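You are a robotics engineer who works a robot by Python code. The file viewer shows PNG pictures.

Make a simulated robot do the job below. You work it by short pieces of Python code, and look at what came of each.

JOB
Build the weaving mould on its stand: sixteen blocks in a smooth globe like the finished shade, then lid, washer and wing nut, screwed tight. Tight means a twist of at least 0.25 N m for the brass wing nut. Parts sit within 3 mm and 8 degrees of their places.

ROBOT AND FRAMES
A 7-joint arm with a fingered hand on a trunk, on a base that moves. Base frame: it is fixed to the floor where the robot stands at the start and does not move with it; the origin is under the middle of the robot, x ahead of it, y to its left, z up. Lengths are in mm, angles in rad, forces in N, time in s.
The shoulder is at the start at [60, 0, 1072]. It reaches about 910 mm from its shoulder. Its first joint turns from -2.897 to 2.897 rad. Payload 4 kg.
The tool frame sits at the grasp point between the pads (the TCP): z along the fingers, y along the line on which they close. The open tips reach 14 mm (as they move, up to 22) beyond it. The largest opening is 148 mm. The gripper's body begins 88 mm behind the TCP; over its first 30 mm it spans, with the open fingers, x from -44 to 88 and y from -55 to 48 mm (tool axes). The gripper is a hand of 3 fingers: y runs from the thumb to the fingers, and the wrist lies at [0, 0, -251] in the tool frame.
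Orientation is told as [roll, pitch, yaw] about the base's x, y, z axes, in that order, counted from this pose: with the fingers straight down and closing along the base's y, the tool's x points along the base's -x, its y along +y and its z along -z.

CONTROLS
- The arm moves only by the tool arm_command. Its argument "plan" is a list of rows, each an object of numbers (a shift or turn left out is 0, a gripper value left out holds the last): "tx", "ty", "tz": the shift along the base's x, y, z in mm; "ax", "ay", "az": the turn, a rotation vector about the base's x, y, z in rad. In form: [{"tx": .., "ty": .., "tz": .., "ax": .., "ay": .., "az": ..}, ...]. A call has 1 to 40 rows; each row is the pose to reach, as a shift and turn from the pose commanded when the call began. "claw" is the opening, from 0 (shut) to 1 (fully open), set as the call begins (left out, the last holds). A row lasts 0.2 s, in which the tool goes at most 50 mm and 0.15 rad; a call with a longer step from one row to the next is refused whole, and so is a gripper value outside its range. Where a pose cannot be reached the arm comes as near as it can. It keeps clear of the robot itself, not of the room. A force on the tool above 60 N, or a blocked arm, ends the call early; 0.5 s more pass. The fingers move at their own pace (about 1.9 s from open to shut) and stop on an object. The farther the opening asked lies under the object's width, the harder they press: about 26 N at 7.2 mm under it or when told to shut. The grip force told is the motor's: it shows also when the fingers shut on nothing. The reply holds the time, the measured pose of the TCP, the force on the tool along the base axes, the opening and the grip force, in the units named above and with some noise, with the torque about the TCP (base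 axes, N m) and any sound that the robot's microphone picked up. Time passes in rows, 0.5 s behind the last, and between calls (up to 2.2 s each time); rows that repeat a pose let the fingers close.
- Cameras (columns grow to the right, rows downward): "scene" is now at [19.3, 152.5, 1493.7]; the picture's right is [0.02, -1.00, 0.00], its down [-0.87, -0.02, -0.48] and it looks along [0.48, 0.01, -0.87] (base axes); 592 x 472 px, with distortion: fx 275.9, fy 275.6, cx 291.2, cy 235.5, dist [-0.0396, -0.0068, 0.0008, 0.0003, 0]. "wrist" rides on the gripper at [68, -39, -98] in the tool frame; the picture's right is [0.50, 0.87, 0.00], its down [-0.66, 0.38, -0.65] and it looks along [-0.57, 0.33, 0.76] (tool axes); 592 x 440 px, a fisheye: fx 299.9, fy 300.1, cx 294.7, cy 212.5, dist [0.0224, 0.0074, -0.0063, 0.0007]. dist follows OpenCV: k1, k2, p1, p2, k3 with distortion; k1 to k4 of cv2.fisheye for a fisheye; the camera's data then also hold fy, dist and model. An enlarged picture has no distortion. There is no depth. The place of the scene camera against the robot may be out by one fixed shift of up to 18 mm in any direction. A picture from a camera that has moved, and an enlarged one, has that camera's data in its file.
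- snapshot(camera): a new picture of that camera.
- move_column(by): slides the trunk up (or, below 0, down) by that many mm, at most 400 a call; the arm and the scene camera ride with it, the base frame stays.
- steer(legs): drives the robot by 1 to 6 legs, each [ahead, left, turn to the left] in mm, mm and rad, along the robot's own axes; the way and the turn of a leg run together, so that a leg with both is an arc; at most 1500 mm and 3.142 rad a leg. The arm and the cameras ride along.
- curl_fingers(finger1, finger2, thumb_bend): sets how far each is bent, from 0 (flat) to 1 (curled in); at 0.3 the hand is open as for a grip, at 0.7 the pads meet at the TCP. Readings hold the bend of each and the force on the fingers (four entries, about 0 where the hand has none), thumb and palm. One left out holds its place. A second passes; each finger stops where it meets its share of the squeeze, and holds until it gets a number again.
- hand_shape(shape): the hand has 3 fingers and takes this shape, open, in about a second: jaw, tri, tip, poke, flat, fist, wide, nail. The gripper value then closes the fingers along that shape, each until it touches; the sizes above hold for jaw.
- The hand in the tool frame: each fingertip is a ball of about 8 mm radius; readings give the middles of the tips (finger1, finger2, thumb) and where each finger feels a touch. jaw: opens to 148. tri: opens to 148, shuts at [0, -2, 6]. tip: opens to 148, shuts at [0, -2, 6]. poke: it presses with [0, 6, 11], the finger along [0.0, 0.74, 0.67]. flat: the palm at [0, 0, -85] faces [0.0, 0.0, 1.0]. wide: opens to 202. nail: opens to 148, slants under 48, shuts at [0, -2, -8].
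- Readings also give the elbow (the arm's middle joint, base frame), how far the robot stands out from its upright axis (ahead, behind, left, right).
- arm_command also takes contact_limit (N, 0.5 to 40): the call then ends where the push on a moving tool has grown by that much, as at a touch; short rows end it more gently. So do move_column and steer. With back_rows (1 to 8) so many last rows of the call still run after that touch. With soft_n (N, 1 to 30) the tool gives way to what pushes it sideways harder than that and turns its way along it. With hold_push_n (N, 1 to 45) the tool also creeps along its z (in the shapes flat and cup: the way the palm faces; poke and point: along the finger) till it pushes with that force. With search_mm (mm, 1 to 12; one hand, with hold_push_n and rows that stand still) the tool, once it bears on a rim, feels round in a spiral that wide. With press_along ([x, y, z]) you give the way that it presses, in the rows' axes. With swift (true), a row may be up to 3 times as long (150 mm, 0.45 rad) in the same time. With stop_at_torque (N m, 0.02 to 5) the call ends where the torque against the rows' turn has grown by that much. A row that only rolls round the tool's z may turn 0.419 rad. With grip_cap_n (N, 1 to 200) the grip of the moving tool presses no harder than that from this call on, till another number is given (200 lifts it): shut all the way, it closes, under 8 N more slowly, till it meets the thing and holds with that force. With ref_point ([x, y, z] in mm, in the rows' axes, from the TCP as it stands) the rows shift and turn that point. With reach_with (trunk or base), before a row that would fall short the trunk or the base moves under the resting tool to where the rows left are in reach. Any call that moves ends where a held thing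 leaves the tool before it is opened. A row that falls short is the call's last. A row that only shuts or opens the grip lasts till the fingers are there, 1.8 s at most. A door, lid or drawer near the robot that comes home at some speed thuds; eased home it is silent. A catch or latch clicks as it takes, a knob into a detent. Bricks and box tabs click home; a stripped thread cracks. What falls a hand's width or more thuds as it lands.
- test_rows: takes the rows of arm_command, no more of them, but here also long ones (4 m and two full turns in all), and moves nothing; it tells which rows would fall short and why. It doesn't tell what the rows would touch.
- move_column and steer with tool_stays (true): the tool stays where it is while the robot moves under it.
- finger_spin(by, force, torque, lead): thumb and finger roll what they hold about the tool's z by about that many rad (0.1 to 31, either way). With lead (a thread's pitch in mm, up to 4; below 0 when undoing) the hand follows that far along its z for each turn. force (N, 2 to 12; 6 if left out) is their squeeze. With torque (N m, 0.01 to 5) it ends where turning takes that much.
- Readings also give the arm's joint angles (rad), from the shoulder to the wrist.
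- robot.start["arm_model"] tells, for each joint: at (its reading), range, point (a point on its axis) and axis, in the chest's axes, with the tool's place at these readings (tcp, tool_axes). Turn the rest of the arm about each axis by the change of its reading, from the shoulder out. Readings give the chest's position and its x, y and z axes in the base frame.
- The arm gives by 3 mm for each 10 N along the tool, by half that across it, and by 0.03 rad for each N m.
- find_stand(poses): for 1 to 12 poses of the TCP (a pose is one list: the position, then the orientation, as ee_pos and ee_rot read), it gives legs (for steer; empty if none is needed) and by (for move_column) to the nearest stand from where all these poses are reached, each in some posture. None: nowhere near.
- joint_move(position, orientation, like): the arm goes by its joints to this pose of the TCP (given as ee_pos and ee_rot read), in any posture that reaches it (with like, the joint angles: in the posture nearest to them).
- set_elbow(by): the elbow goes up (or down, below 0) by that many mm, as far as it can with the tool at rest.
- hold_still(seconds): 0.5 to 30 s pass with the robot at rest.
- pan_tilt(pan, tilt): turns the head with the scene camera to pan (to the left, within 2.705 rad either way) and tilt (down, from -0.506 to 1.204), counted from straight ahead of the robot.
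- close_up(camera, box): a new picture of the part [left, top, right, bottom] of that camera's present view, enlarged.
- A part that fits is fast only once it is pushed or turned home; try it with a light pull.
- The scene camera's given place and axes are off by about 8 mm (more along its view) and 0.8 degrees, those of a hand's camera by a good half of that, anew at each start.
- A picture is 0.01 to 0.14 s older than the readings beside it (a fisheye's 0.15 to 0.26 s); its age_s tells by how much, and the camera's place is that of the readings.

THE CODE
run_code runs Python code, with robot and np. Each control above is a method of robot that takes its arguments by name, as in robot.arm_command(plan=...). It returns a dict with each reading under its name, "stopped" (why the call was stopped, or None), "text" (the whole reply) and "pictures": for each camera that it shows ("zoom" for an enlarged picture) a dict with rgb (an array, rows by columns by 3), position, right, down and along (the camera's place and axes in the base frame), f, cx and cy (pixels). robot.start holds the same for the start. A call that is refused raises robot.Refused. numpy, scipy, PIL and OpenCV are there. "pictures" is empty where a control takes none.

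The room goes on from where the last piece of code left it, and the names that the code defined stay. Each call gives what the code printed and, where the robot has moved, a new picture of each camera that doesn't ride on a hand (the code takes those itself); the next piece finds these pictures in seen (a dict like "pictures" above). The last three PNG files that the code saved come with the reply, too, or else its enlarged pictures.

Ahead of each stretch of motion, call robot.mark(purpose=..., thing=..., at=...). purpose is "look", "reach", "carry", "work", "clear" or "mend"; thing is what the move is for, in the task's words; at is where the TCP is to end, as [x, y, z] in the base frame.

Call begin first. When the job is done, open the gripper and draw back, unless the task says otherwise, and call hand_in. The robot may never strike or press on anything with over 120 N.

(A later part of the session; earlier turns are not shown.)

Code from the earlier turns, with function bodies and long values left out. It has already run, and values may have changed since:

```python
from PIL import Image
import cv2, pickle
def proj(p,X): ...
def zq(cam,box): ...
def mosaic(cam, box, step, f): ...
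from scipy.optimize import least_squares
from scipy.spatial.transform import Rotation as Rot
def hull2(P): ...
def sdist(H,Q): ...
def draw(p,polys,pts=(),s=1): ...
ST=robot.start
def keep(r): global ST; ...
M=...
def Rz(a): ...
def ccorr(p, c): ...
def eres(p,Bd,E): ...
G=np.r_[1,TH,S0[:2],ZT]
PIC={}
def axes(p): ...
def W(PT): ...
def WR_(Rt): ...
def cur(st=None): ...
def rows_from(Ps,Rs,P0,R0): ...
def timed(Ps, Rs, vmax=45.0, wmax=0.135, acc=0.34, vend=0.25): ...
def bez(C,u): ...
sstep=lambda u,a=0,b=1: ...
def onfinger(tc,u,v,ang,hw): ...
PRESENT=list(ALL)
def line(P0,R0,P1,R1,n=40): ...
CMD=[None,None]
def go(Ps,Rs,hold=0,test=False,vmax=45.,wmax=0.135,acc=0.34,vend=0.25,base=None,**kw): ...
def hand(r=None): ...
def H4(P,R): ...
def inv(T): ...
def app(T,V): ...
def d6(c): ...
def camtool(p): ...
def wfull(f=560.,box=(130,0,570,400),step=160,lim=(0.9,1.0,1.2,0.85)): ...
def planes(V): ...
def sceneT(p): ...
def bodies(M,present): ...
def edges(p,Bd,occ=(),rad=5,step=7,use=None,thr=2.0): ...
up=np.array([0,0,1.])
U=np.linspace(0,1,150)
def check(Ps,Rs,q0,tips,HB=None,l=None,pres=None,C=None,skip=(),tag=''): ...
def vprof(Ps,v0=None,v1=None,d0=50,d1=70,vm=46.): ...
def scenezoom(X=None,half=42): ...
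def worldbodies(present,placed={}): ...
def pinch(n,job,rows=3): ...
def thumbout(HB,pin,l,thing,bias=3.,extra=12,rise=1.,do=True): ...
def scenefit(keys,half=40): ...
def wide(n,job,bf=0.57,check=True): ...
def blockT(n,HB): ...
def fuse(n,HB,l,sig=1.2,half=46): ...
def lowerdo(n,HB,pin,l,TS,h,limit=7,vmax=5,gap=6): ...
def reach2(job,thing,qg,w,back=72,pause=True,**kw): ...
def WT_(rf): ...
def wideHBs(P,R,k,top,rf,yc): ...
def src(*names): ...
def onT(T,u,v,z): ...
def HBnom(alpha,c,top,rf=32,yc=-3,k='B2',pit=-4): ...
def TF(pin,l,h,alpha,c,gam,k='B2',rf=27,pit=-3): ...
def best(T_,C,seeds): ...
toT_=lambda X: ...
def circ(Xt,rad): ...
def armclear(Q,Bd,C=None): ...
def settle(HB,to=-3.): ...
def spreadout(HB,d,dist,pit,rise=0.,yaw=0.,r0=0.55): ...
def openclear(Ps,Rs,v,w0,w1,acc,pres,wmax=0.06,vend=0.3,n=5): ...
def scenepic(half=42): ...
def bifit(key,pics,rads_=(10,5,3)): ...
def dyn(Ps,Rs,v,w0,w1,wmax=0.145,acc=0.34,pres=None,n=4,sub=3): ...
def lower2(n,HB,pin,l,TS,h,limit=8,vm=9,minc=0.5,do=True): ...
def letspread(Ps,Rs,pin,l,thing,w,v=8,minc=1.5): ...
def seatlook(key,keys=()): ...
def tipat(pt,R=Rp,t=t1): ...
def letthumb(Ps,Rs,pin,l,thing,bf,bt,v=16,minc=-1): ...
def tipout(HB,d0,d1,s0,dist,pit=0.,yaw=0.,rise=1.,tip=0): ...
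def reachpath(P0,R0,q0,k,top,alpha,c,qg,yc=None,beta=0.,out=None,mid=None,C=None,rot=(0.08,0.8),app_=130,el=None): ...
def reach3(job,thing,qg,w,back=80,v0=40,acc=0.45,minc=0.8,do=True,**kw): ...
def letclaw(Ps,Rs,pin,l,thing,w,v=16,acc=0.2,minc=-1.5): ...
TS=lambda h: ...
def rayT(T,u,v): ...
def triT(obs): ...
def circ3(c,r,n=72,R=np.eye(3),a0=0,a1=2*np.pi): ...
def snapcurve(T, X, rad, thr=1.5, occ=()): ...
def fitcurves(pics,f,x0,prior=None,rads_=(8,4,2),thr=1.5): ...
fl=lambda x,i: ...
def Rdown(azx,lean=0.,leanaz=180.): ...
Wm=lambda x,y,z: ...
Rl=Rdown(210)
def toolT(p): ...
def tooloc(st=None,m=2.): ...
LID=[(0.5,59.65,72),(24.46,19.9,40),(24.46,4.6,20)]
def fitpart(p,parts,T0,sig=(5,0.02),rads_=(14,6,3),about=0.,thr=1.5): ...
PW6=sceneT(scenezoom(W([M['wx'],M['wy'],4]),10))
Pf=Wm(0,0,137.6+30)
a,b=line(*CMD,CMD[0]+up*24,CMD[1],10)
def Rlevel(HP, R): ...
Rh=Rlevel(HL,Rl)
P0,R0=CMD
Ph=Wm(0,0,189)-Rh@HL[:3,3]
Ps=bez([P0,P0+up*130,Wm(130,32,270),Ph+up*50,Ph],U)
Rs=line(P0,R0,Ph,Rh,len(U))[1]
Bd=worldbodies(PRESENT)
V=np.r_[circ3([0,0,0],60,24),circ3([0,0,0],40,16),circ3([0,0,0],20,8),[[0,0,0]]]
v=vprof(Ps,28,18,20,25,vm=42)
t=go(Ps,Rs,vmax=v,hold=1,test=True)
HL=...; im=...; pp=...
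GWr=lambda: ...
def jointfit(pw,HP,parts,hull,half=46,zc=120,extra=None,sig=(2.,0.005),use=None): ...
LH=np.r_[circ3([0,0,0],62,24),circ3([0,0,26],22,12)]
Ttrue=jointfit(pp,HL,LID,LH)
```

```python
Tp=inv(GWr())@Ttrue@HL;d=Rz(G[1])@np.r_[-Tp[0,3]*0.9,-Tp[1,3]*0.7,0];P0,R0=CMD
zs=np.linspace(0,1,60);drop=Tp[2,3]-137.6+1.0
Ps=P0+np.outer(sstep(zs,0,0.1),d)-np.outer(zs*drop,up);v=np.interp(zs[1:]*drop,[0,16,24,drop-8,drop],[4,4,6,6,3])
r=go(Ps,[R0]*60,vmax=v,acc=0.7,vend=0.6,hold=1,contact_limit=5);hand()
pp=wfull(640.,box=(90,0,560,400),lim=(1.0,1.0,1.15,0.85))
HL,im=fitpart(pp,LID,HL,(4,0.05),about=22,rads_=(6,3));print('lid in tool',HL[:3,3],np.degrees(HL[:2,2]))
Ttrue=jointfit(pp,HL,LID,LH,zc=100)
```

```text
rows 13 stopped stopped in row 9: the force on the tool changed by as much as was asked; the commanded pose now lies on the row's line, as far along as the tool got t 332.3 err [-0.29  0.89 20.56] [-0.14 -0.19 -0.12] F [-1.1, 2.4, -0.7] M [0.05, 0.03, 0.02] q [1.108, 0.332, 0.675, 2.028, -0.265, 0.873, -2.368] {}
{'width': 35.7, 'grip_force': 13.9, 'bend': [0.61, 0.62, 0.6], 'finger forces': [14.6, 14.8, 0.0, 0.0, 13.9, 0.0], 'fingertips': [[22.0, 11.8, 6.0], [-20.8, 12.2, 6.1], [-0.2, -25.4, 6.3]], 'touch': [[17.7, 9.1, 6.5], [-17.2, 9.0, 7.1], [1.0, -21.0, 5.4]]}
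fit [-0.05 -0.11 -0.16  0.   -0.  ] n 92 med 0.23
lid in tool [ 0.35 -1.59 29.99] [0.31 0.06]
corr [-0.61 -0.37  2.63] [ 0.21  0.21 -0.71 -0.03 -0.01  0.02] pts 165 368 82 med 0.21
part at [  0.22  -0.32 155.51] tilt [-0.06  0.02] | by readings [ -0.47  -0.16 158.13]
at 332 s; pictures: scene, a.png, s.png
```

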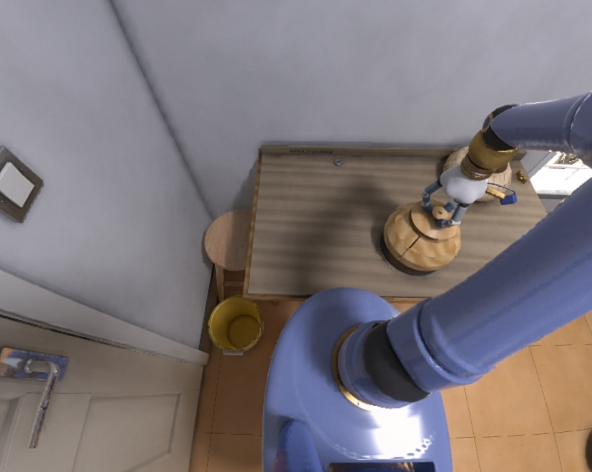

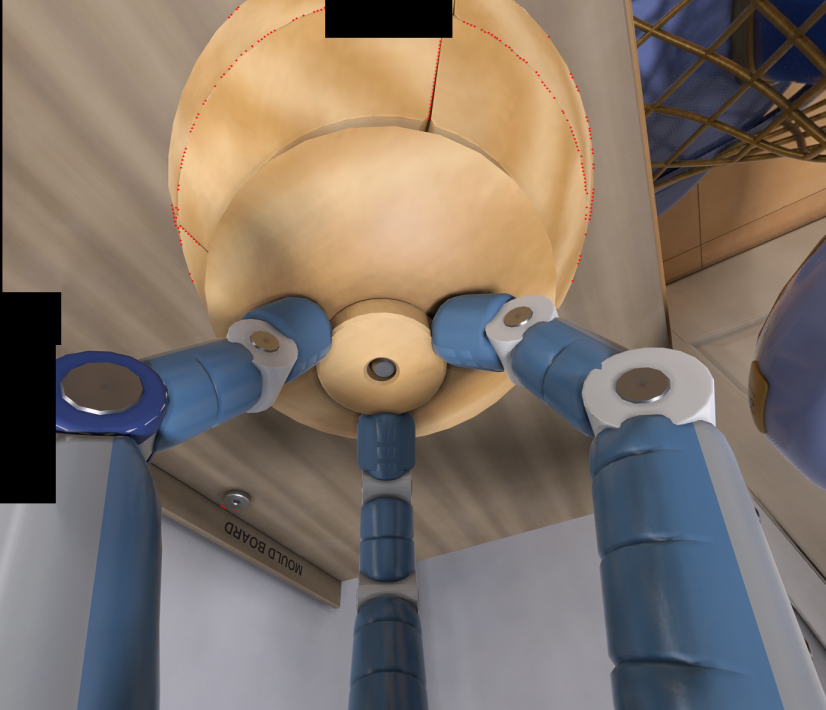

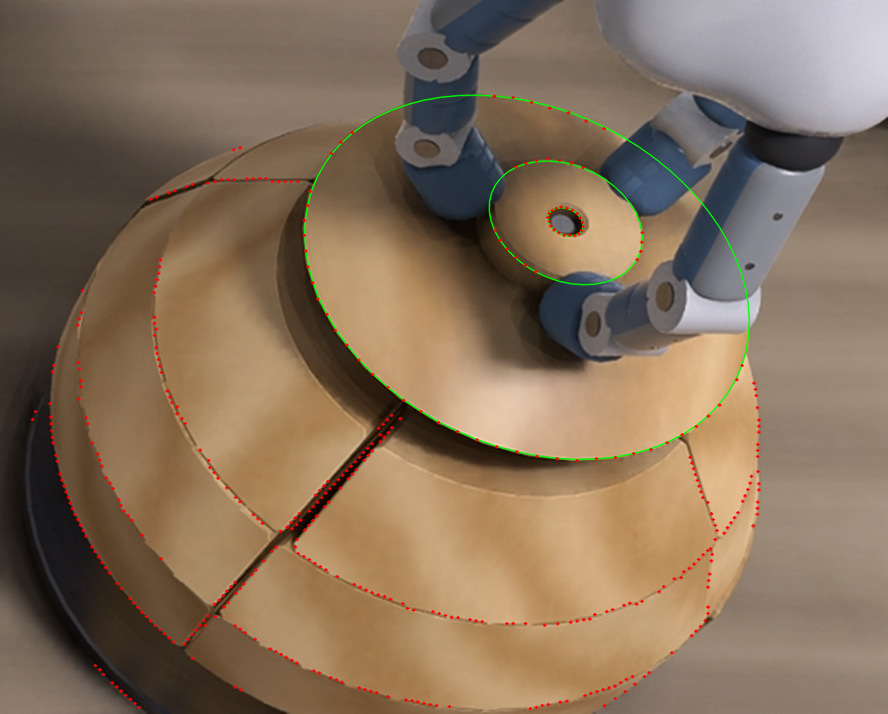

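```python
CMD[:]=cur();P0,R0=CMD;Tp=inv(GWr())@Ttrue@HL;drop=Tp[2,3]-137.6+1.5;d=np.array([-0.25,0.6,0])
Ps=P0+np.outer(sstep(zs,0,0.2),d)-np.outer(zs*drop,up);v=np.interp(zs[1:]*drop,[0,drop-8,drop],[5,5,2.5])
r=go(Ps,[R0]*60,vmax=v,acc=0.7,vend=0.6,hold=1,contact_limit=8);hand()
pp=wfull(640.,box=(90,0,560,400),lim=(1.0,1.0,1.15,0.85))
HL,im=fitpart(pp,LID,HL,(4,0.05),about=22,rads_=(6,3));print('lid in tool',HL[:3,3],np.degrees(HL[:2,2]))
Ttrue=jointfit(pp,HL,LID,LH,zc=100)
```

```text
rows 7 stopped None t 333.8 err [ 1.35 -0.5   0.21] [-0.04  0.04 -0.  ] F [-1.1, -0.8, 0.6] M [0.03, 0.04, -0.03] q [1.084, 0.368, 0.654, 2.051, -0.302, 0.822, -2.335] {}
{'width': 35.9, 'grip_force': 14.0, 'bend': [0.61, 0.62, 0.6], 'finger forces': [14.2, 13.2, 0.0, 0.0, 14.4, 0.0], 'fingertips': [[21.0, 12.3, 6.1], [-20.8, 12.2, 6.1], [-0.2, -25.4, 6.3]], 'touch': [[18.0, 9.7, 6.8], [-17.0, 8.7, 7.3], [1.2, -21.3, 6.5]]}
fit [ 0.11 -0.14  0.11 -0.01  0.  ] n 83 med 0.3
lid in tool [ 0.44 -1.94 29.87] [0.01 0.53]
corr [0.32 0.93 1.7 ] [ 0.36  0.16 -0.95  0.    0.01  0.07] pts 148 347 71 med 0.2
part at [ -0.    -0.28 137.37] tilt [-0.11  0.7 ] | by readings [  0.69  -0.74 139.04]
at 334 s; pictures: scene, a.png, s.png
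```

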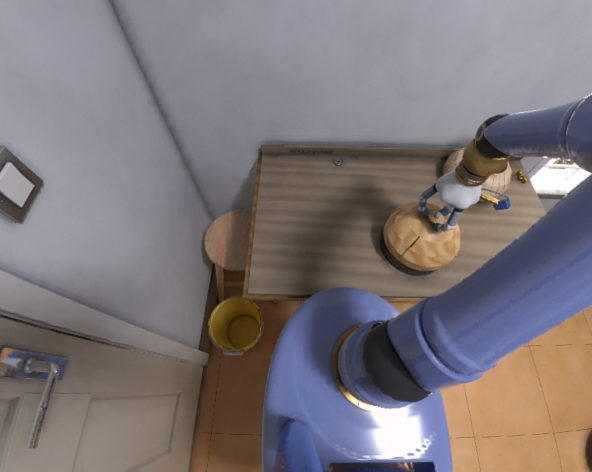

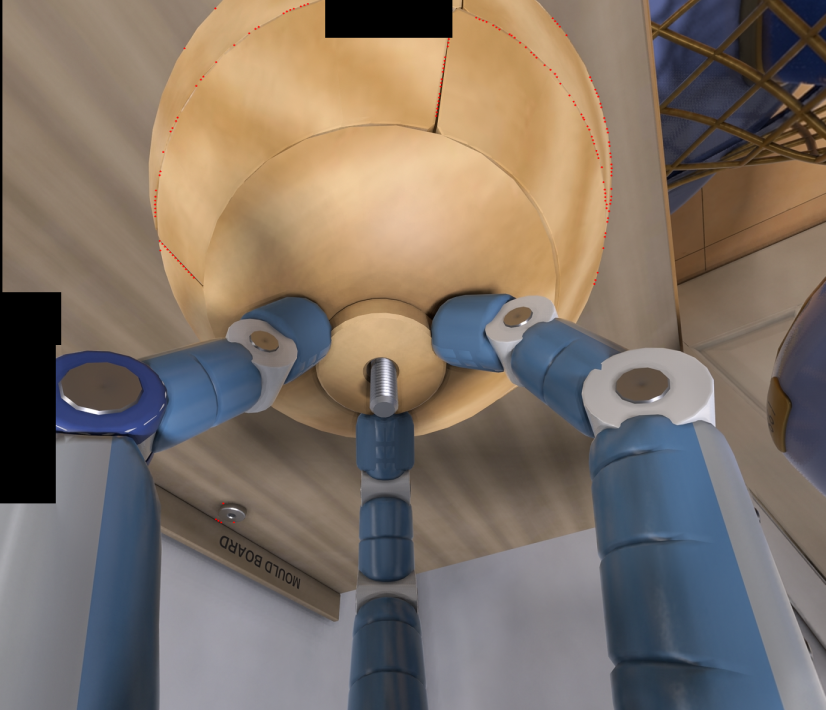

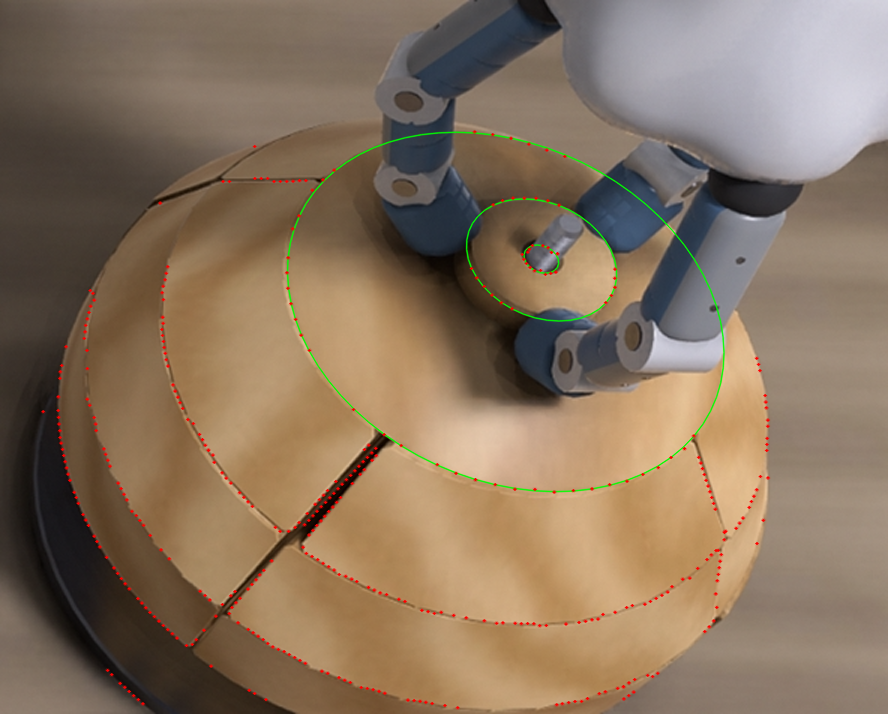

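```python
fw=lambda x,i:[circ3([x[0],x[1],x[2]],x[3],40),circ3([x[0],x[1],x[2]],x[4],16)]
k0=onT(PW6,298,234,7.9);xw,ims=fitcurves([(PW6,())],fw,[*k0[:2],7.9,15,5],lambda x:np.r_[(x[2]-7.9)*10],rads_=(5,3))
print('washer foot',[(z,np.linalg.norm(onT(PW6,299,296,z)[:2]-xw[:2]).round(1)) for z in(0,1)])
print('rail foot',onT(PW6,100,156,0),onT(PW6,500,162,0))
Xr=onT(PW6,300,159,0)[0]
def onX(T,u,v,X):
    o,d=rayT(T,u,v);return o+d*(X-o[0])/d[0]
print('rail top front',onX(PW6,300,56,Xr),'top back',onT(PW6,300,28,onX(PW6,300,56,Xr)[2]))
pc=mosaic('scene',(120,0,280,230),115,560.);TC=sceneT(pc)
tile_=lambda ims,h=700:np.hstack([cv2.resize(a,(int(a.shape[1]*h/a.shape[0]),h),interpolation=cv2.INTER_AREA) for a in ims])
Image.fromarray(pc['rgb']).save('a.png');Image.fromarray(PIC['W86']['p']['rgb'][850:,600:1200]).save('b.png');Image.fromarray(PIC['W40']['p']['rgb'][700:,600:1200]).save('c.png')
```

```text
fit [329.1  203.97   7.9   15.89   4.52] n 51 med 0.29
washer foot [(0, np.float64(14.5)), (1, np.float64(15.4))]
rail foot [365.04 255.51   0.  ] [365.2  144.83   0.  ]
rail top front [365.12 205.59  37.37] top back [375.59 204.99  37.37]
at 334 s; pictures: a.png, b.png, c.png
```

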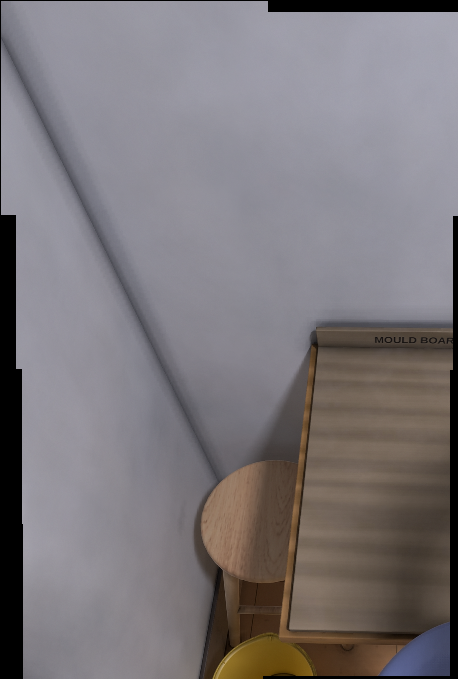

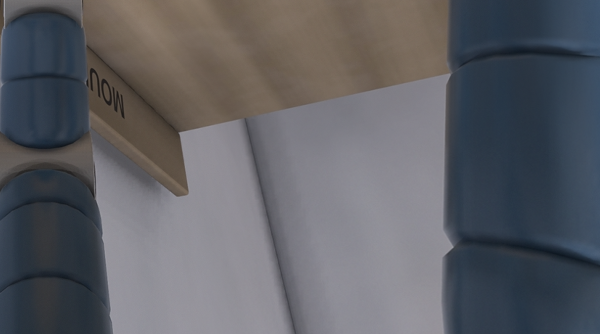

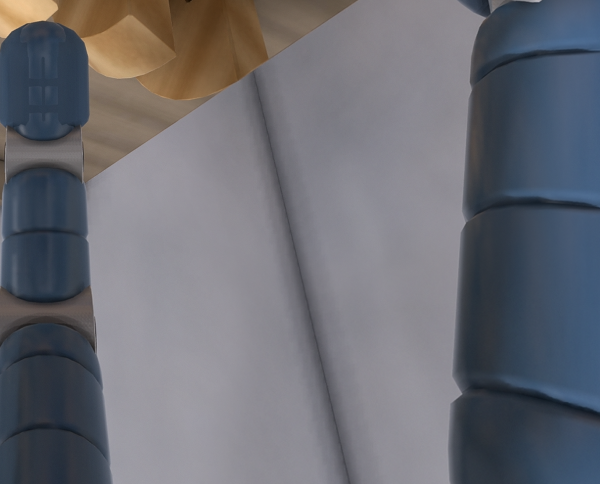

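```python
obs=[(TC,[(30,97),(200,448)]),(PIC['W86']['T'],[(600+247,850+122),(600+294,850+330)]),(PIC['W40']['T'],[(600+255,700+75),(600+349,700+475)])]
A=[];b=[]
for T,pts in obs:
    for u,v in pts:
        o,d=rayT(T,u,v);nn=np.array([-d[1],d[0]]);nn/=np.linalg.norm(nn);A.append(nn);b.append(nn@o[:2])
xc=np.linalg.lstsq(np.array(A),np.array(b),rcond=None)[0];print('corner',xc,np.array(A)@xc-b)
Image.fromarray(cv2.resize(ims[0],None,fx=1,fy=1)).save('a.png')
```

```text
corner [384.34 795.54] [ 0.02  0.14 -0.85  0.98 -0.67  0.41]
at 334 s; pictures: a.png
```

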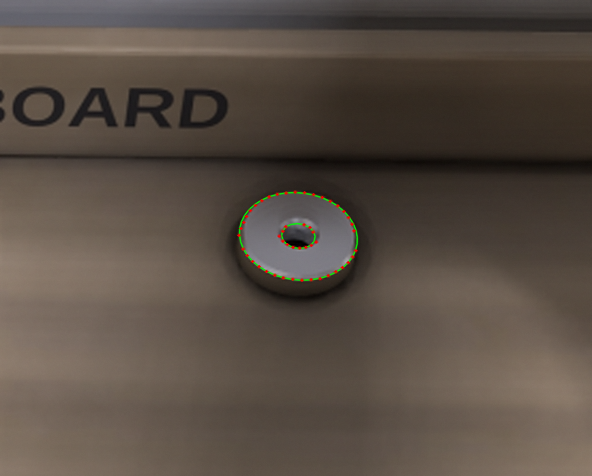

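```python
_wb2=worldbodies
def worldbodies(present,placed={}):
    b=_wb2(present);Wv=lambda V:app(GWr(),np.array(V,float))
    b['rail']=Wv([[x,y,z] for x in(364.5,376) for y in(-482,482) for z in(0,38)]);b['wall']=Wv([[x,y,z] for x in(383,420) for y in(-700,900) for z in(-700,1500)])
    b['lidon']=Wv(np.r_[circ3([0,0,137.6],60,24),circ3([0,0,147.5],40,16),circ3([0,0,153.6],20,12)]);b['knob']=Wv(np.r_[circ3([0,0,150],20,16),circ3([0,0,162.1],20,16)]);return b
CMD[0]=Ttrue[:3,3].copy();P0,R0=CMD;P1=Wm(262,195,105);R1=Rdown(210,3)
Ps=bez([P0,P0+up*70,Wm(100,70,250),P1+up*50,P1],U);Rs=line(P0,R0,P1,R1,len(U))[1]
check(Ps,Rs,ST['joint angles'],38,tag='to washer')
a,b=timed(Ps,Rs,vprof(Ps,22,28,15,20),0.14,0.34);rows=rows_from(a,b,*CMD);rows=[dict(tx=0.)]+rows
t=robot.test_rows(plan=rows)['text'];print(len(rows),t[:50])
if t.startswith('every row'):
    robot.mark(purpose='reach',thing='washer',at=list(map(float,Wm(xw[0],xw[1],5))))
    r=keep(robot.arm_command(plan=rows,claw=60/148,grip_cap_n=200));print(r['stopped'],r['time_s']);CMD[:]=[P1,R1]
    if not r['stopped']:
        r=keep(robot.hand_shape(shape='nail'));hand();print(r['text'][-400:])
        pp=wfull(640.,box=(90,0,560,400),lim=(1.0,1.0,1.15,0.85));Image.fromarray(cv2.resize(pp['rgb'],None,fx=.6,fy=.6,interpolation=cv2.INTER_AREA)).save('a.png')
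```

```text
to washer rows 11 ik 0.0 margin 0.51 q [ 0.3   0.99  0.56  1.18 -0.54  1.06 -1.8 ] arm [('wall', 88), ('stud', 192), ('trunk', 301)]
     [('lidon', (4.2, 'h47', 0.0)), ('knob', (8.3, 'h47', 0.0)), ('R4s', (15.8, 'h47', 0.0)), ('N4s', (16.0, 'h15', 0.0)), ('L4s', (16.0, 'h31', 0.0))]
14 every row is in reach
fingertips at the last pose,
None 337.9
{'width': 140.2, 'grip_force': 0.2, 'bend': [0.31, 0.3, 0.32], 'finger forces': [0.0, 0.1, 0.1, 0.1, 0.0, 0.0], 'fingertips': [[69.7, 41.2, 5.6], [-72.0, 40.6, 7.8], [0.1, -80.5, 6.2]]}
.8], [0.1, -80.5, 6.2]]
joint angles: [0.3, 0.983, 0.55, 1.18, -0.518, 1.058, -1.81]
elbow: [517.4, 182.9, 1234.8]
trunk travel left (down, up): [-507.0, 83.0]
robot x, y, heading: [160.1, 150.4, 0.287]
stands out: [714.0, 345.0, 330.0, 306.0]
chest position: [160.4, 154.4, 1072.4]
chest axes: [[0.9601, 0.2796, -0.0001], [-0.2796, 0.9601, 0.0], [0.0001, 0.0001, 1.0]]
head pan, tilt: [0.019, 1.065]
at 339 s; pictures: scene, a.png
```

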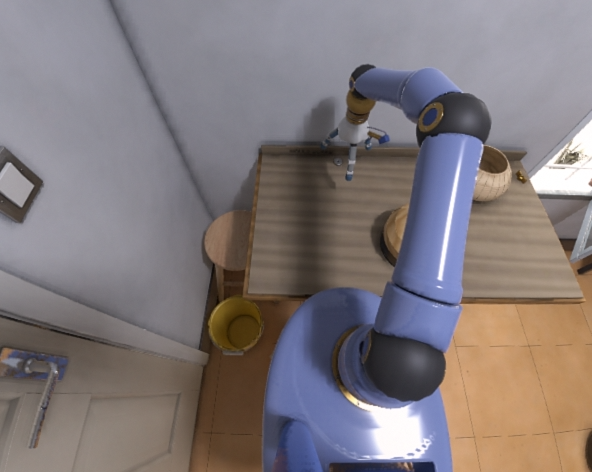

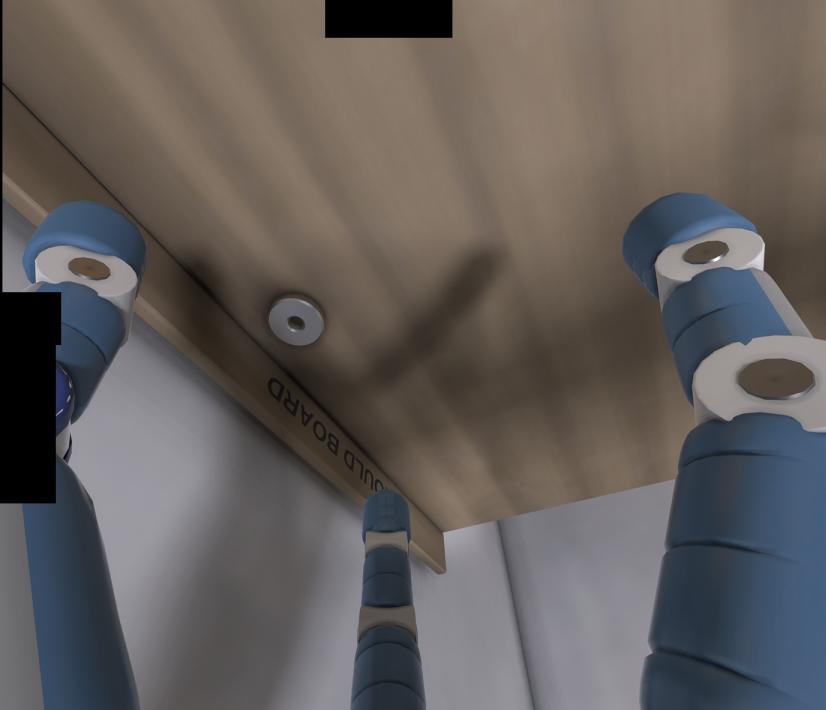

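```python
WA=[(7.2,15.2,40),(7.2,5.0,16)]
TWs=H4(Wm(xw[0],xw[1],0),WR_(np.eye(3)));HW,im=fitpart(pp,WA[:1],inv(H4(*cur()))@TWs,(3,0.001),rads_=(8,4,2));print('washer by readings',(inv(GWr())@H4(*cur())@HW)[:3,3])
Rw=Rdown(210,3.5);Pa=Wm(xw[0],xw[1],0)-Rw@[0,-1,42];P0,R0=CMD
Ps=bez([P0,P0*0.4+Pa*0.6+up*28,Pa+up*28,Pa],U);Rs=line(P0,R0,Pa,Rw,len(U))[1]
check(Ps,Rs,ST['joint angles'],29,tag='over washer');print(dyn(Ps,Rs,16,140,42))
t=go(Ps,Rs,vmax=16,hold=1,test=True);print(t[0],t[1][:50])
if t[1].startswith('every row'):
    go(Ps,Rs,vmax=16,hold=1,claw=42/148);hand()
    pp=wfull(640.,box=(90,0,560,400),lim=(1.0,1.0,1.15,0.85));HW,im=fitpart(pp,WA[:1],inv(H4(*cur()))@TWs,(3,0.001),rads_=(16,8,4,2));print('washer in tool',HW[:3,3],(inv(GWr())@H4(*cur())@HW)[:3,3])
    Image.fromarray(cv2.resize(im,None,fx=.7,fy=.7,interpolation=cv2.INTER_AREA)).save('a.png');Image.fromarray(scenezoom(Wm(329,204,40),26)['rgb']).save('s.png')
```

```text
fit [-3.22 -2.93  8.25  0.   -0.  ] n 39 med 0.34
washer by readings [325.88 201.04   8.25]
over washer rows 5 ik 0.0 margin 0.6 q [ 0.15  1.33  0.52  0.64 -0.54  1.2  -1.91] arm [('wall', 25), ('stud', 181), ('trunk', 293)]
     [('rail', (8.4, 'h27', 0.99)), ('wall', (16.3, 'h55', 0.99)), ('washer', (24.2, 'h47', 0.99)), ('table', (27.5, 'h15', 0.99)), ('F4s', (168.4, 'h78', 0.0))]
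[('rail', (8.4, 'h27', 1.8)), ('wall', (16.3, 'h55', 1.7)), ('washer', (24.2, 'h47', 1.8)), ('table', (27.5, 'h15', 1.8))]
10 every row is in reach
fingertips at the last pose,
rows 10 stopped None t 341.4 err [ 1.48 -0.91  2.53] [ 0.19 -0.14  0.13] F [0.6, 0.6, -0.2] M [-0.01, -0.04, 0.03] q [0.143, 1.328, 0.517, 0.627, -0.536, 1.203, -1.92] {}
{'width': 38.8, 'grip_force': 0.1, 'bend': [0.66, 0.66, 0.52], 'finger forces': [0.1, 0.0, 0.1, 0.0, 0.0, 0.0], 'fingertips': [[21.2, 13.0, -9.8], [-21.4, 11.7, -10.0], [0.5, -28.8, -8.0]]}
fit [ 0.22 -2.85  5.94  0.    0.  ] n 42 med 0.2
washer in tool [ 1.6  -2.01 38.54] [329.32 201.12   5.94]
at 341 s; pictures: scene, a.png, s.png
```

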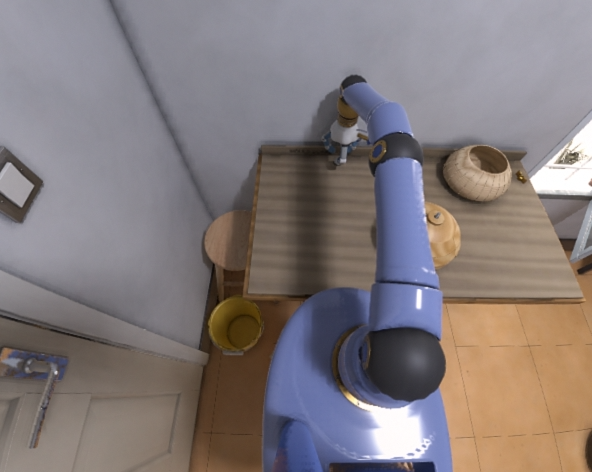

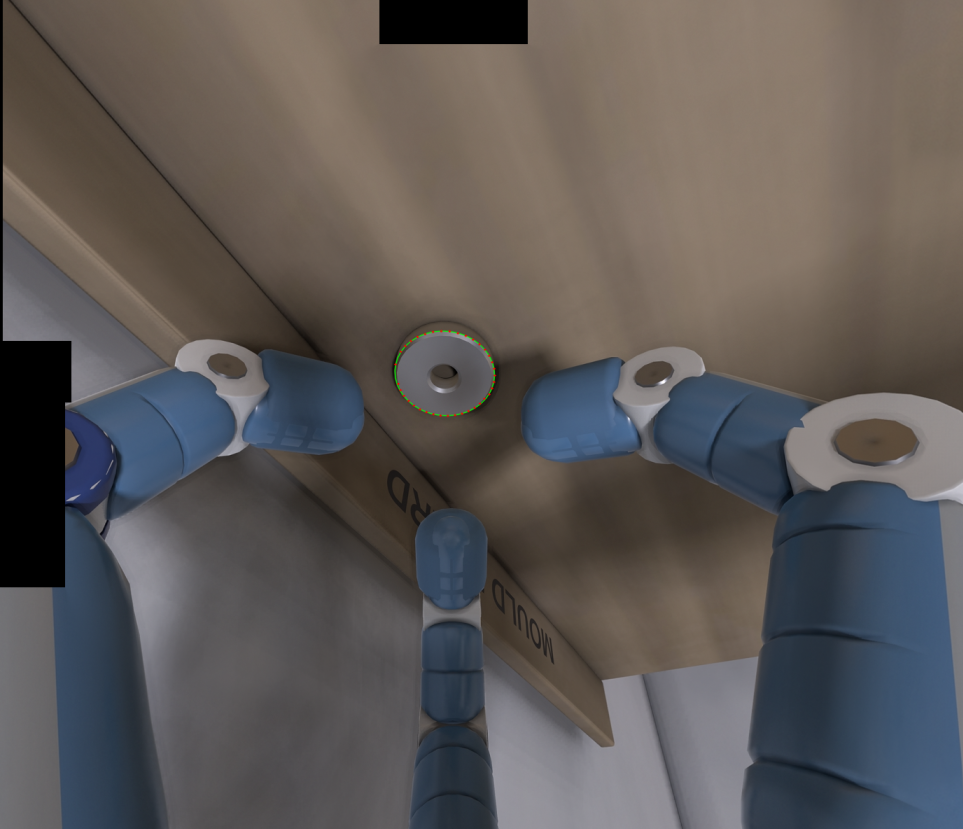

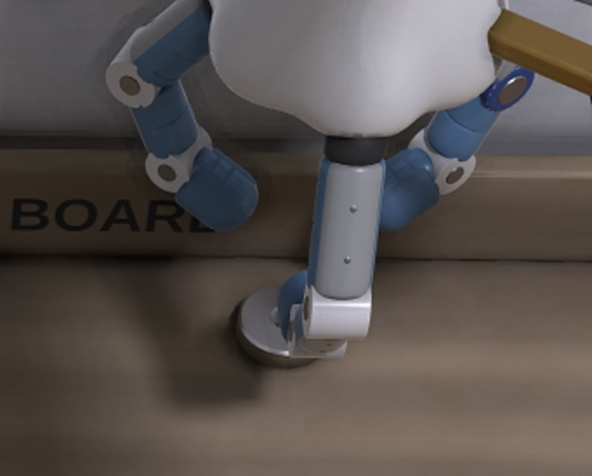

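```python
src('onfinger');tc=camtool(pp)
for nm,ang,pts in(('thumb',270,[(228,369),(72,450)]),('f1',30,[(654,373),(875,440)])):
    for hw in(9,11): print(nm,hw,[np.round(onfinger(tc,u/0.7,v/0.7,ang,hw),1) for u,v in pts])
WA=[(7.3,15.8,40),(7.3,5.0,16)]
HW,im=fitpart(pp,WA[:1],inv(H4(*cur()))@TWs,(3,0.001),rads_=(16,8,4,2));print('washer in tool',HW[:3,3],(inv(GWr())@H4(*cur())@HW)[:3,3])
T=toolT(pp);Tc=inv(H4(*cur()))@GWr()
L=lambda a,b:proj(T,app(Tc,np.linspace(a,b,20))/G[0])
a=draw(T,[L([365,100,0],[365,400,0]),L([365,130,37.4],[365,400,37.4]),proj(T,app(HW,circ3([0,0,0],15.8))/G[0])]);Image.fromarray(a[200:1000,100:1000]).save('a.png')
```

```text
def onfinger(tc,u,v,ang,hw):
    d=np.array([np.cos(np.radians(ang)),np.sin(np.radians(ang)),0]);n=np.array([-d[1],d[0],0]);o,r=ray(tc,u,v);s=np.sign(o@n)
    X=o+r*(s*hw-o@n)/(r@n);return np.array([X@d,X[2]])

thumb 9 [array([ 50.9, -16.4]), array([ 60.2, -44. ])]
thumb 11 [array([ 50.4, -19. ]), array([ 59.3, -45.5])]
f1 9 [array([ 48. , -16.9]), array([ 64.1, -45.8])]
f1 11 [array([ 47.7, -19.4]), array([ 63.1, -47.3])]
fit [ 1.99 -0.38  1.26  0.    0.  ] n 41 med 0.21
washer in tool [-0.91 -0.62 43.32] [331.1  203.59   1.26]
at 341 s; pictures: a.png
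```

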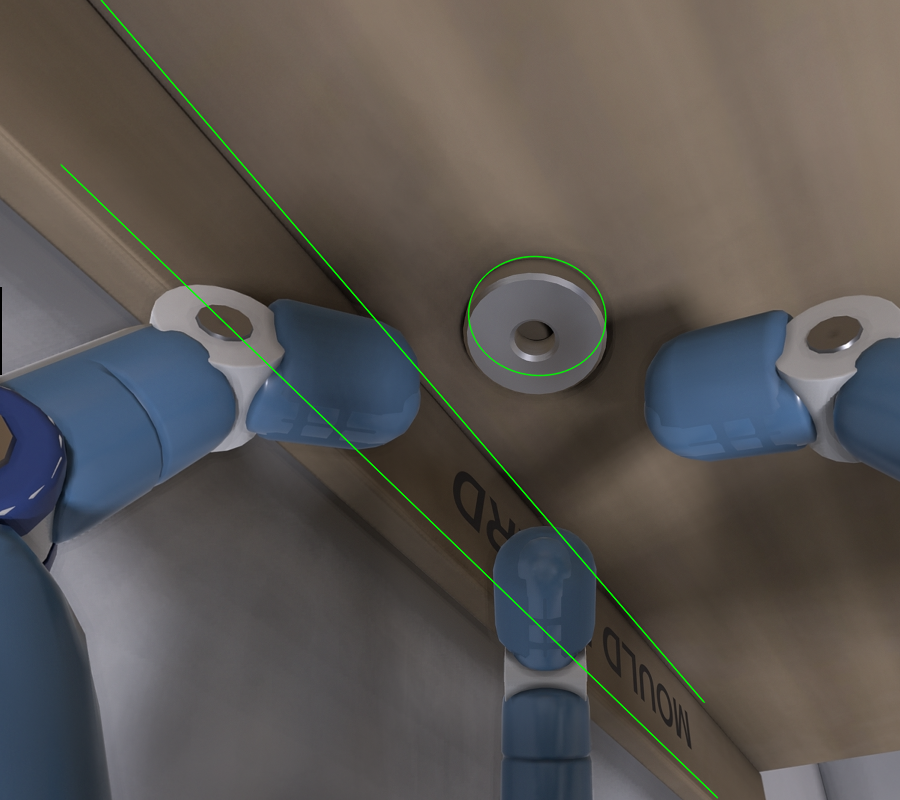

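```python
Pw=(H4(*cur())@HW)[:3,3];Pw[2]=G[4]+1.0;Rw=Rdown(210,2.5)
Pb=Pw+Rz(G[1])@[-6.3,0,0]+up*4-Rw@[0,-2.7,-1];P0,R0=CMD;off=CMD[0]-cur()[0];print('cmd-read',off);Pb=Pb+off*0.6
Ps=bez([P0,np.r_[Pb[:2],P0[2]-4],Pb+up*15,Pb],U);Rs=line(P0,R0,Pb,Rw,len(U))[1]
t=go(Ps,Rs,vmax=5,acc=0.7,vend=0.6,hold=1,test=True);print(t[0],t[1][:50])
if t[1].startswith('every row'):
    r=go(Ps,Rs,vmax=5,acc=0.7,vend=0.6,hold=1,claw=47/148,contact_limit=4);hand()
    pp=wfull(640.,box=(90,0,560,400),lim=(1.0,1.0,1.15,0.85));HW,im=fitpart(pp,WA[:1],inv(H4(*cur()))@H4(Pw,WR_(np.eye(3))),(3,0.001),rads_=(16,8,4,2));print('washer in tool',HW[:3,3],(inv(GWr())@H4(*cur())@HW)[:3,3])
    Image.fromarray(cv2.resize(im,None,fx=.7,fy=.7,interpolation=cv2.INTER_AREA)).save('a.png');Image.fromarray(scenezoom(Wm(329,204,20),22)['rgb']).save('s.png')
```

```text
cmd-read [-1.48  0.91 -2.53]
10 every row is in reach
fingertips at the last pose,
rows 10 stopped None t 343.5 err [2.62 0.28 1.5 ] [ 0.12 -0.05 -0.02] F [0.3, -0.5, -0.9] M [0.03, 0.02, -0.03] q [0.122, 1.417, 0.504, 0.564, -0.538, 1.189, -1.93] {}
{'width': 48.4, 'grip_force': 0.0, 'bend': [0.61, 0.61, 0.5], 'finger forces': [0.1, 0.0, 0.0, 0.0, 0.0, 0.1], 'fingertips': [[26.8, 15.4, -8.0], [-27.5, 16.1, -7.7], [0.0, -31.6, -8.0]]}
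fit [ 0.86  0.5  -0.45  0.   -0.  ] n 37 med 0.16
washer in tool [-4.47 -5.09  3.67] [331.96 204.09   0.55]
at 344 s; pictures: scene, a.png, s.png
```

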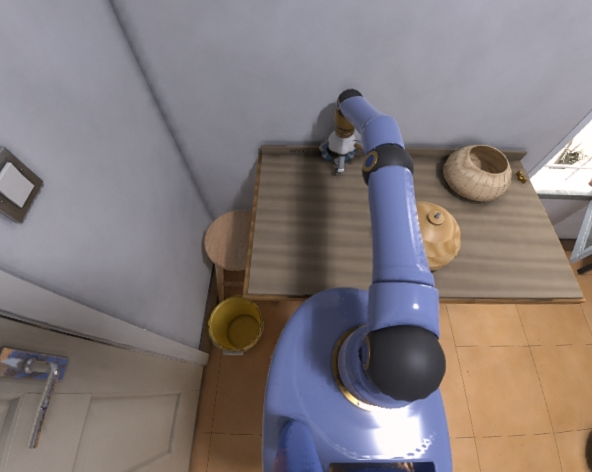

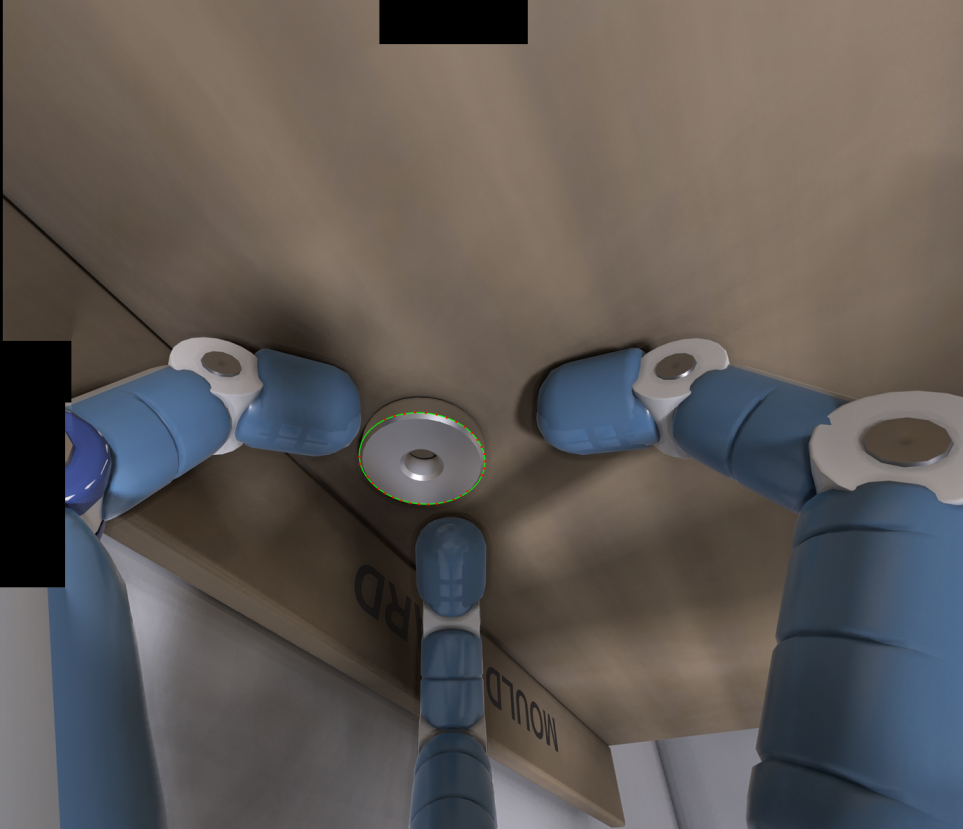

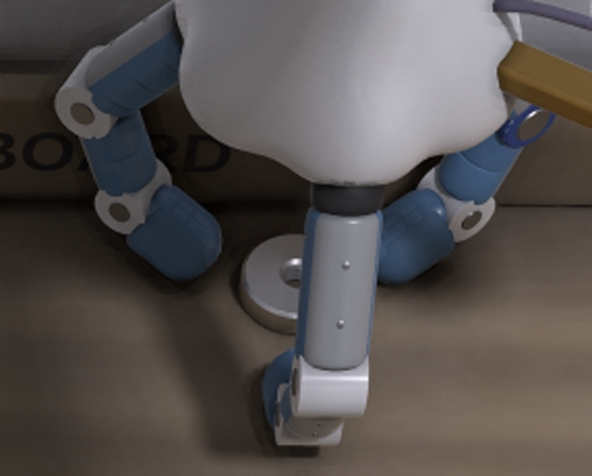

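```python
r=keep(robot.arm_command(plan=[dict(tx=0.)]*3,hold_push_n=3));print(r['stopped'],r['time_s'],r['ee_pos'],r['wrist_force']);hand()
if r['wrist_force'][2]>1.2:
    r=keep(robot.arm_command(plan=[dict(tx=0.)]*5,claw=0,grip_cap_n=6,hold_push_n=3));print(r['stopped'],r['time_s'],r['ee_pos'],r['wrist_force']);hand()
pp=wfull(640.,box=(90,0,560,400),lim=(1.0,1.0,1.15,0.85));HW,im=fitpart(pp,WA,H4([0,0,-3],np.eye(3))@HW,(4,0.01),rads_=(20,10,5,2),about=5);print('washer in tool',HW[:3,3],np.degrees(HW[:2,2]))
Image.fromarray(im[350:950,250:1050]).save('a.png');Image.fromarray(scenezoom(Wm(329,204,20),22)['rgb']).save('s.png')
```

```text
None 344.6 [852.2, 361.8, 761.8] [0.4, 1.0, 2.8]
{'width': 48.5, 'grip_force': 0.0, 'bend': [0.61, 0.61, 0.5], 'finger forces': [2.3, 0.1, 0.0, 0.0, 0.0, 0.0], 'fingertips': [[26.6, 16.2, -8.9], [-27.5, 16.1, -7.7], [0.0, -31.6, -8.0]], 'touch': [[24.1, 12.4, -1.5], None, None]}
None 346.9 [853.3, 361.2, 760.9] [-0.5, -1.0, 2.0]
{'width': 27.1, 'grip_force': 6.3, 'bend': [0.72, 0.66, 0.54], 'finger forces': [3.8, 5.1, 0.0, 0.1, 6.4, 0.1], 'fingertips': [[11.8, 6.9, -9.1], [-21.2, 13.4, -8.0], [1.1, -23.9, -8.5]], 'touch': [[8.0, 4.6, -6.7], [-16.9, 8.7, -7.4], [-0.6, -19.2, -5.5]]}
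fit [-1.1   0.3   3.68  0.    0.03] n 27 med 0.48
washer in tool [-3.68 -4.26 -3.07] [-3.83 -2.26]
at 347 s; pictures: scene, a.png, s.png
```

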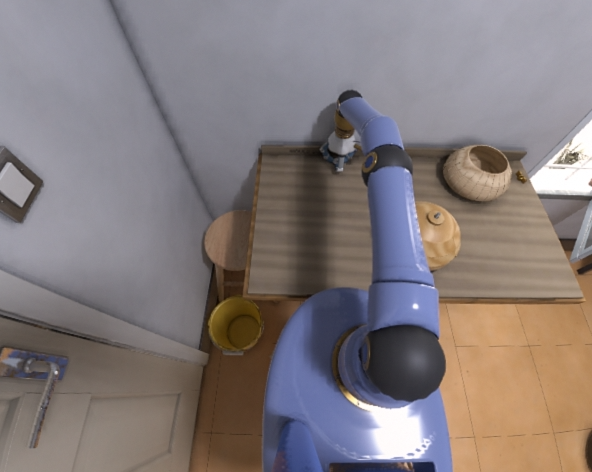

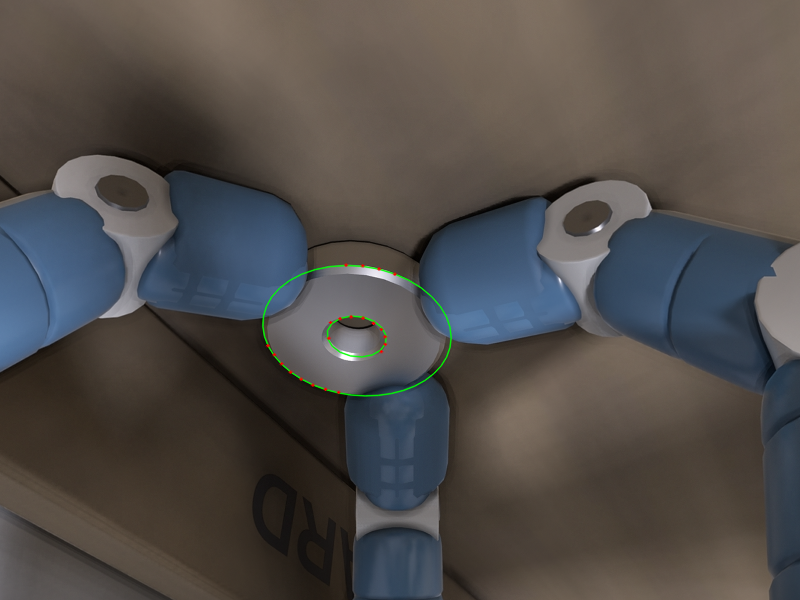

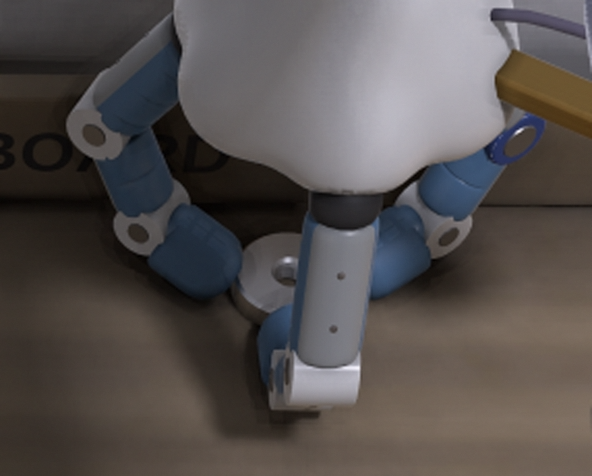

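```python
CMD[:]=cur();robot.mark(purpose='carry',thing='washer',at=list(map(float,Wm(0,0,163))))
a,b=line(*CMD,CMD[0]+up*26+Rz(G[1])@[-3,0,0],CMD[1],10);r=go(a,b,vmax=8,acc=0.6,vend=0.8);hand()
pz=zq('wrist',[205,155,385,290]) if False else None
pp=wfull(640.,box=(90,0,560,400),lim=(1.0,1.0,1.15,0.85))
Image.fromarray(cv2.resize(pp['rgb'][500:850,430:850],None,fx=2,fy=2,interpolation=cv2.INTER_CUBIC)).save('a.png');Image.fromarray(scenezoom(Wm(329,204,30),22)['rgb']).save('s.png')
```

```text
rows 4 stopped None t 348.1 err [ 0.29 -0.29 -0.2 ] [0.2  0.04 0.06] F [0.3, -0.5, -1.0] M [0.02, 0.0, 0.02] q [0.138, 1.353, 0.504, 0.63, -0.531, 1.19, -1.915] {}
{'width': 26.8, 'grip_force': 6.2, 'bend': [0.72, 0.66, 0.54], 'finger forces': [3.1, 5.5, 0.0, 0.0, 4.8, 0.0], 'fingertips': [[11.8, 6.9, -9.1], [-21.2, 13.4, -8.0], [1.1, -23.9, -8.5]], 'touch': [[6.2, 4.4, -8.2], [-16.5, 8.2, -5.6], [-2.8, -19.2, -4.6]]}
at 348 s; pictures: scene, a.png, s.png
```

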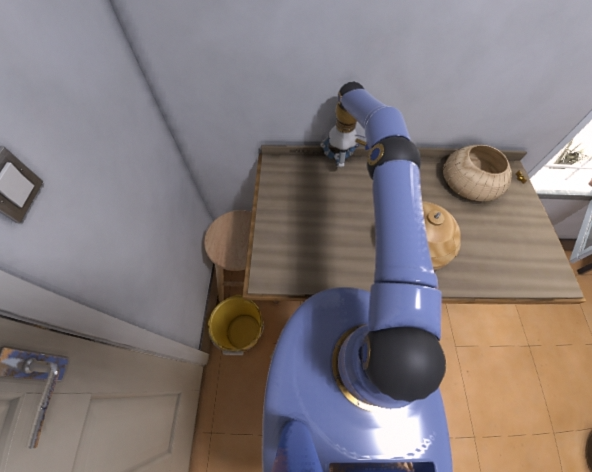

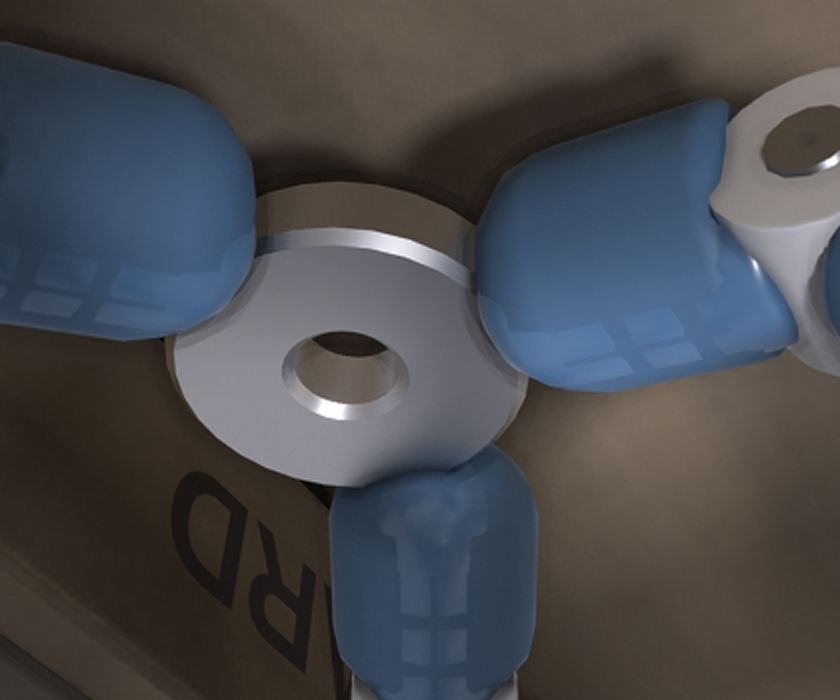

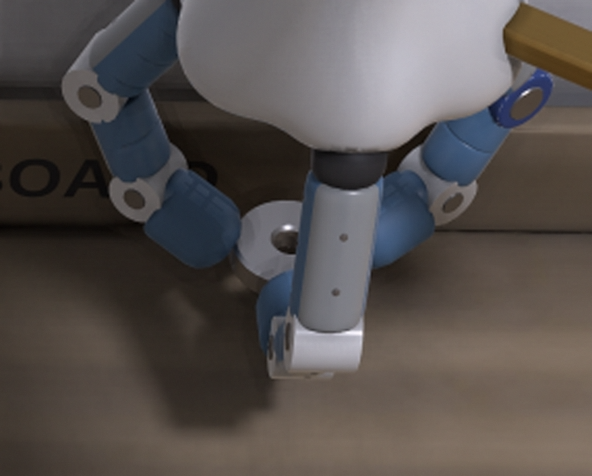

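```python
def fitpts(T,sets,f,x0,prior):
    def res(x):
        out=[]
        for X,pts in zip(f(x),sets):
            uv=proj(T,X/G[0]);H=hull2(uv);out.append(sdist(H,np.array(pts,float)))
        return np.concatenate(out+[prior(x)])
    s=least_squares(res,x0,loss='soft_l1');print('pts fit',s.x.round(2),'rms',np.sqrt(np.mean(s.fun**2)).round(2));return s.x
cv_=lambda L:[(430+u/2,500+v/2) for u,v in L]
sets=[cv_([(262,257),(330,246),(400,254),(470,287),(175,345),(200,420),(260,468),(320,485),(520,400),(500,435)]),cv_([(283,372),(345,330),(410,382),(345,420),(300,345),(390,345),(300,402),(390,408)]),cv_([(258,192),(330,181),(400,190),(470,220)])]
HW0=H4([-5,-5,0.5],(inv(H4(*cur()))@GWr())[:3,:3]);To=lambda x:HW0@d6(np.r_[x[:5],0])
x=fitpts(toolT(pp),sets,lambda x:[app(To(x),circ3([0,0,x[5]],x[7],90)),app(To(x),circ3([0,0,x[5]],x[6],60)),app(To(x),circ3([0,0,0.9],15.85,90))],[0,0,0,0,0,7.3,5.6,14.9],lambda x:np.r_[x[:2]/4,x[2]/1.2,x[3:5]/0.06,(x[5]-7.3)/0.7,(x[7]-14.9)/0.15])
HW=To(x);WT=x[5];WA=[(WT,x[7],40),(WT,x[6],20)];print('washer in tool',HW[:3,3],np.degrees(HW[:2,2]))
PRESENT.remove('washer')
Rh=Rlevel(HW,CMD[1]);P0,R0=CMD;Ph=Wm(0,0,179+9)-Rh@HW[:3,3]
Ps=bez([P0,P0+up*70+Rz(G[1])@[-25,-5,0],Wm(170,105,260),Ph+up*60,Ph],U);Rs=line(P0,R0,Ph,Rh,len(U))[1]
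check(Ps,Rs,ST['joint angles'],ST['fingertips'],tag='washer')
v=vprof(Ps,22,16,20,25,vm=40);t=go(Ps,Rs,vmax=v,hold=1,test=True);print(t[0],t[1][:40])
if t[1].startswith('every row') and ST['grip_force']>4:
    go(Ps,Rs,vmax=v,hold=1);hand()
    pp=wfull(640.,box=(90,0,560,400),lim=(1.0,1.0,1.15,0.85))
    Image.fromarray(cv2.resize(pp['rgb'][350:850,380:900],None,fx=1.6,fy=1.6,interpolation=cv2.INTER_CUBIC)).save('a.png');ps=scenezoom(Wm(0,0,175),18);Image.fromarray(cv2.resize(ps['rgb'],None,fx=1.5,fy=1.5)).save('s.png')
```

```text
pts fit [ 0.16  1.58  1.3   0.01  0.01  7.9   5.46 14.93] rms 0.71
washer in tool [-5.98 -3.74 -0.79] [-2.42 -1.73]
washer rows 13 ik 0.0 margin 0.47 q [ 1.13  0.28  0.65  2.1  -0.21  0.79 -2.44] arm [('wall', 26), ('stud', 175), ('trunk', 287)]
     [('rail', (10.5, 'h24', 0.0)), ('stud', (16.0, 'h15', 0.99)), ('wall', (19.3, 'h55', 0.0)), ('knob', (24.9, 'h15', 0.99)), ('table', (25.7, 'h10', 0.0))]
18 every row is in reach
fingertips at the 
rows 18 stopped None t 351.8 err [-0.29  1.07 -0.82] [ 0.04 -0.02  0.16] F [-0.4, 0.3, -0.9] M [0.0, -0.01, 0.0] q [1.105, 0.272, 0.627, 2.098, -0.197, 0.785, -2.45] {}
{'width': 25.6, 'grip_force': 6.2, 'bend': [0.72, 0.67, 0.54], 'finger forces': [1.9, 5.6, 0.0, 0.0, 5.1, 0.1], 'fingertips': [[11.3, 8.3, -8.9], [-19.6, 11.6, -8.6], [1.1, -23.9, -8.5]], 'touch': [[6.3, 5.1, -1.7], [-15.7, 7.5, -7.4], [-4.4, -18.8, -0.1]]}
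at 352 s; pictures: scene, a.png, s.png
```

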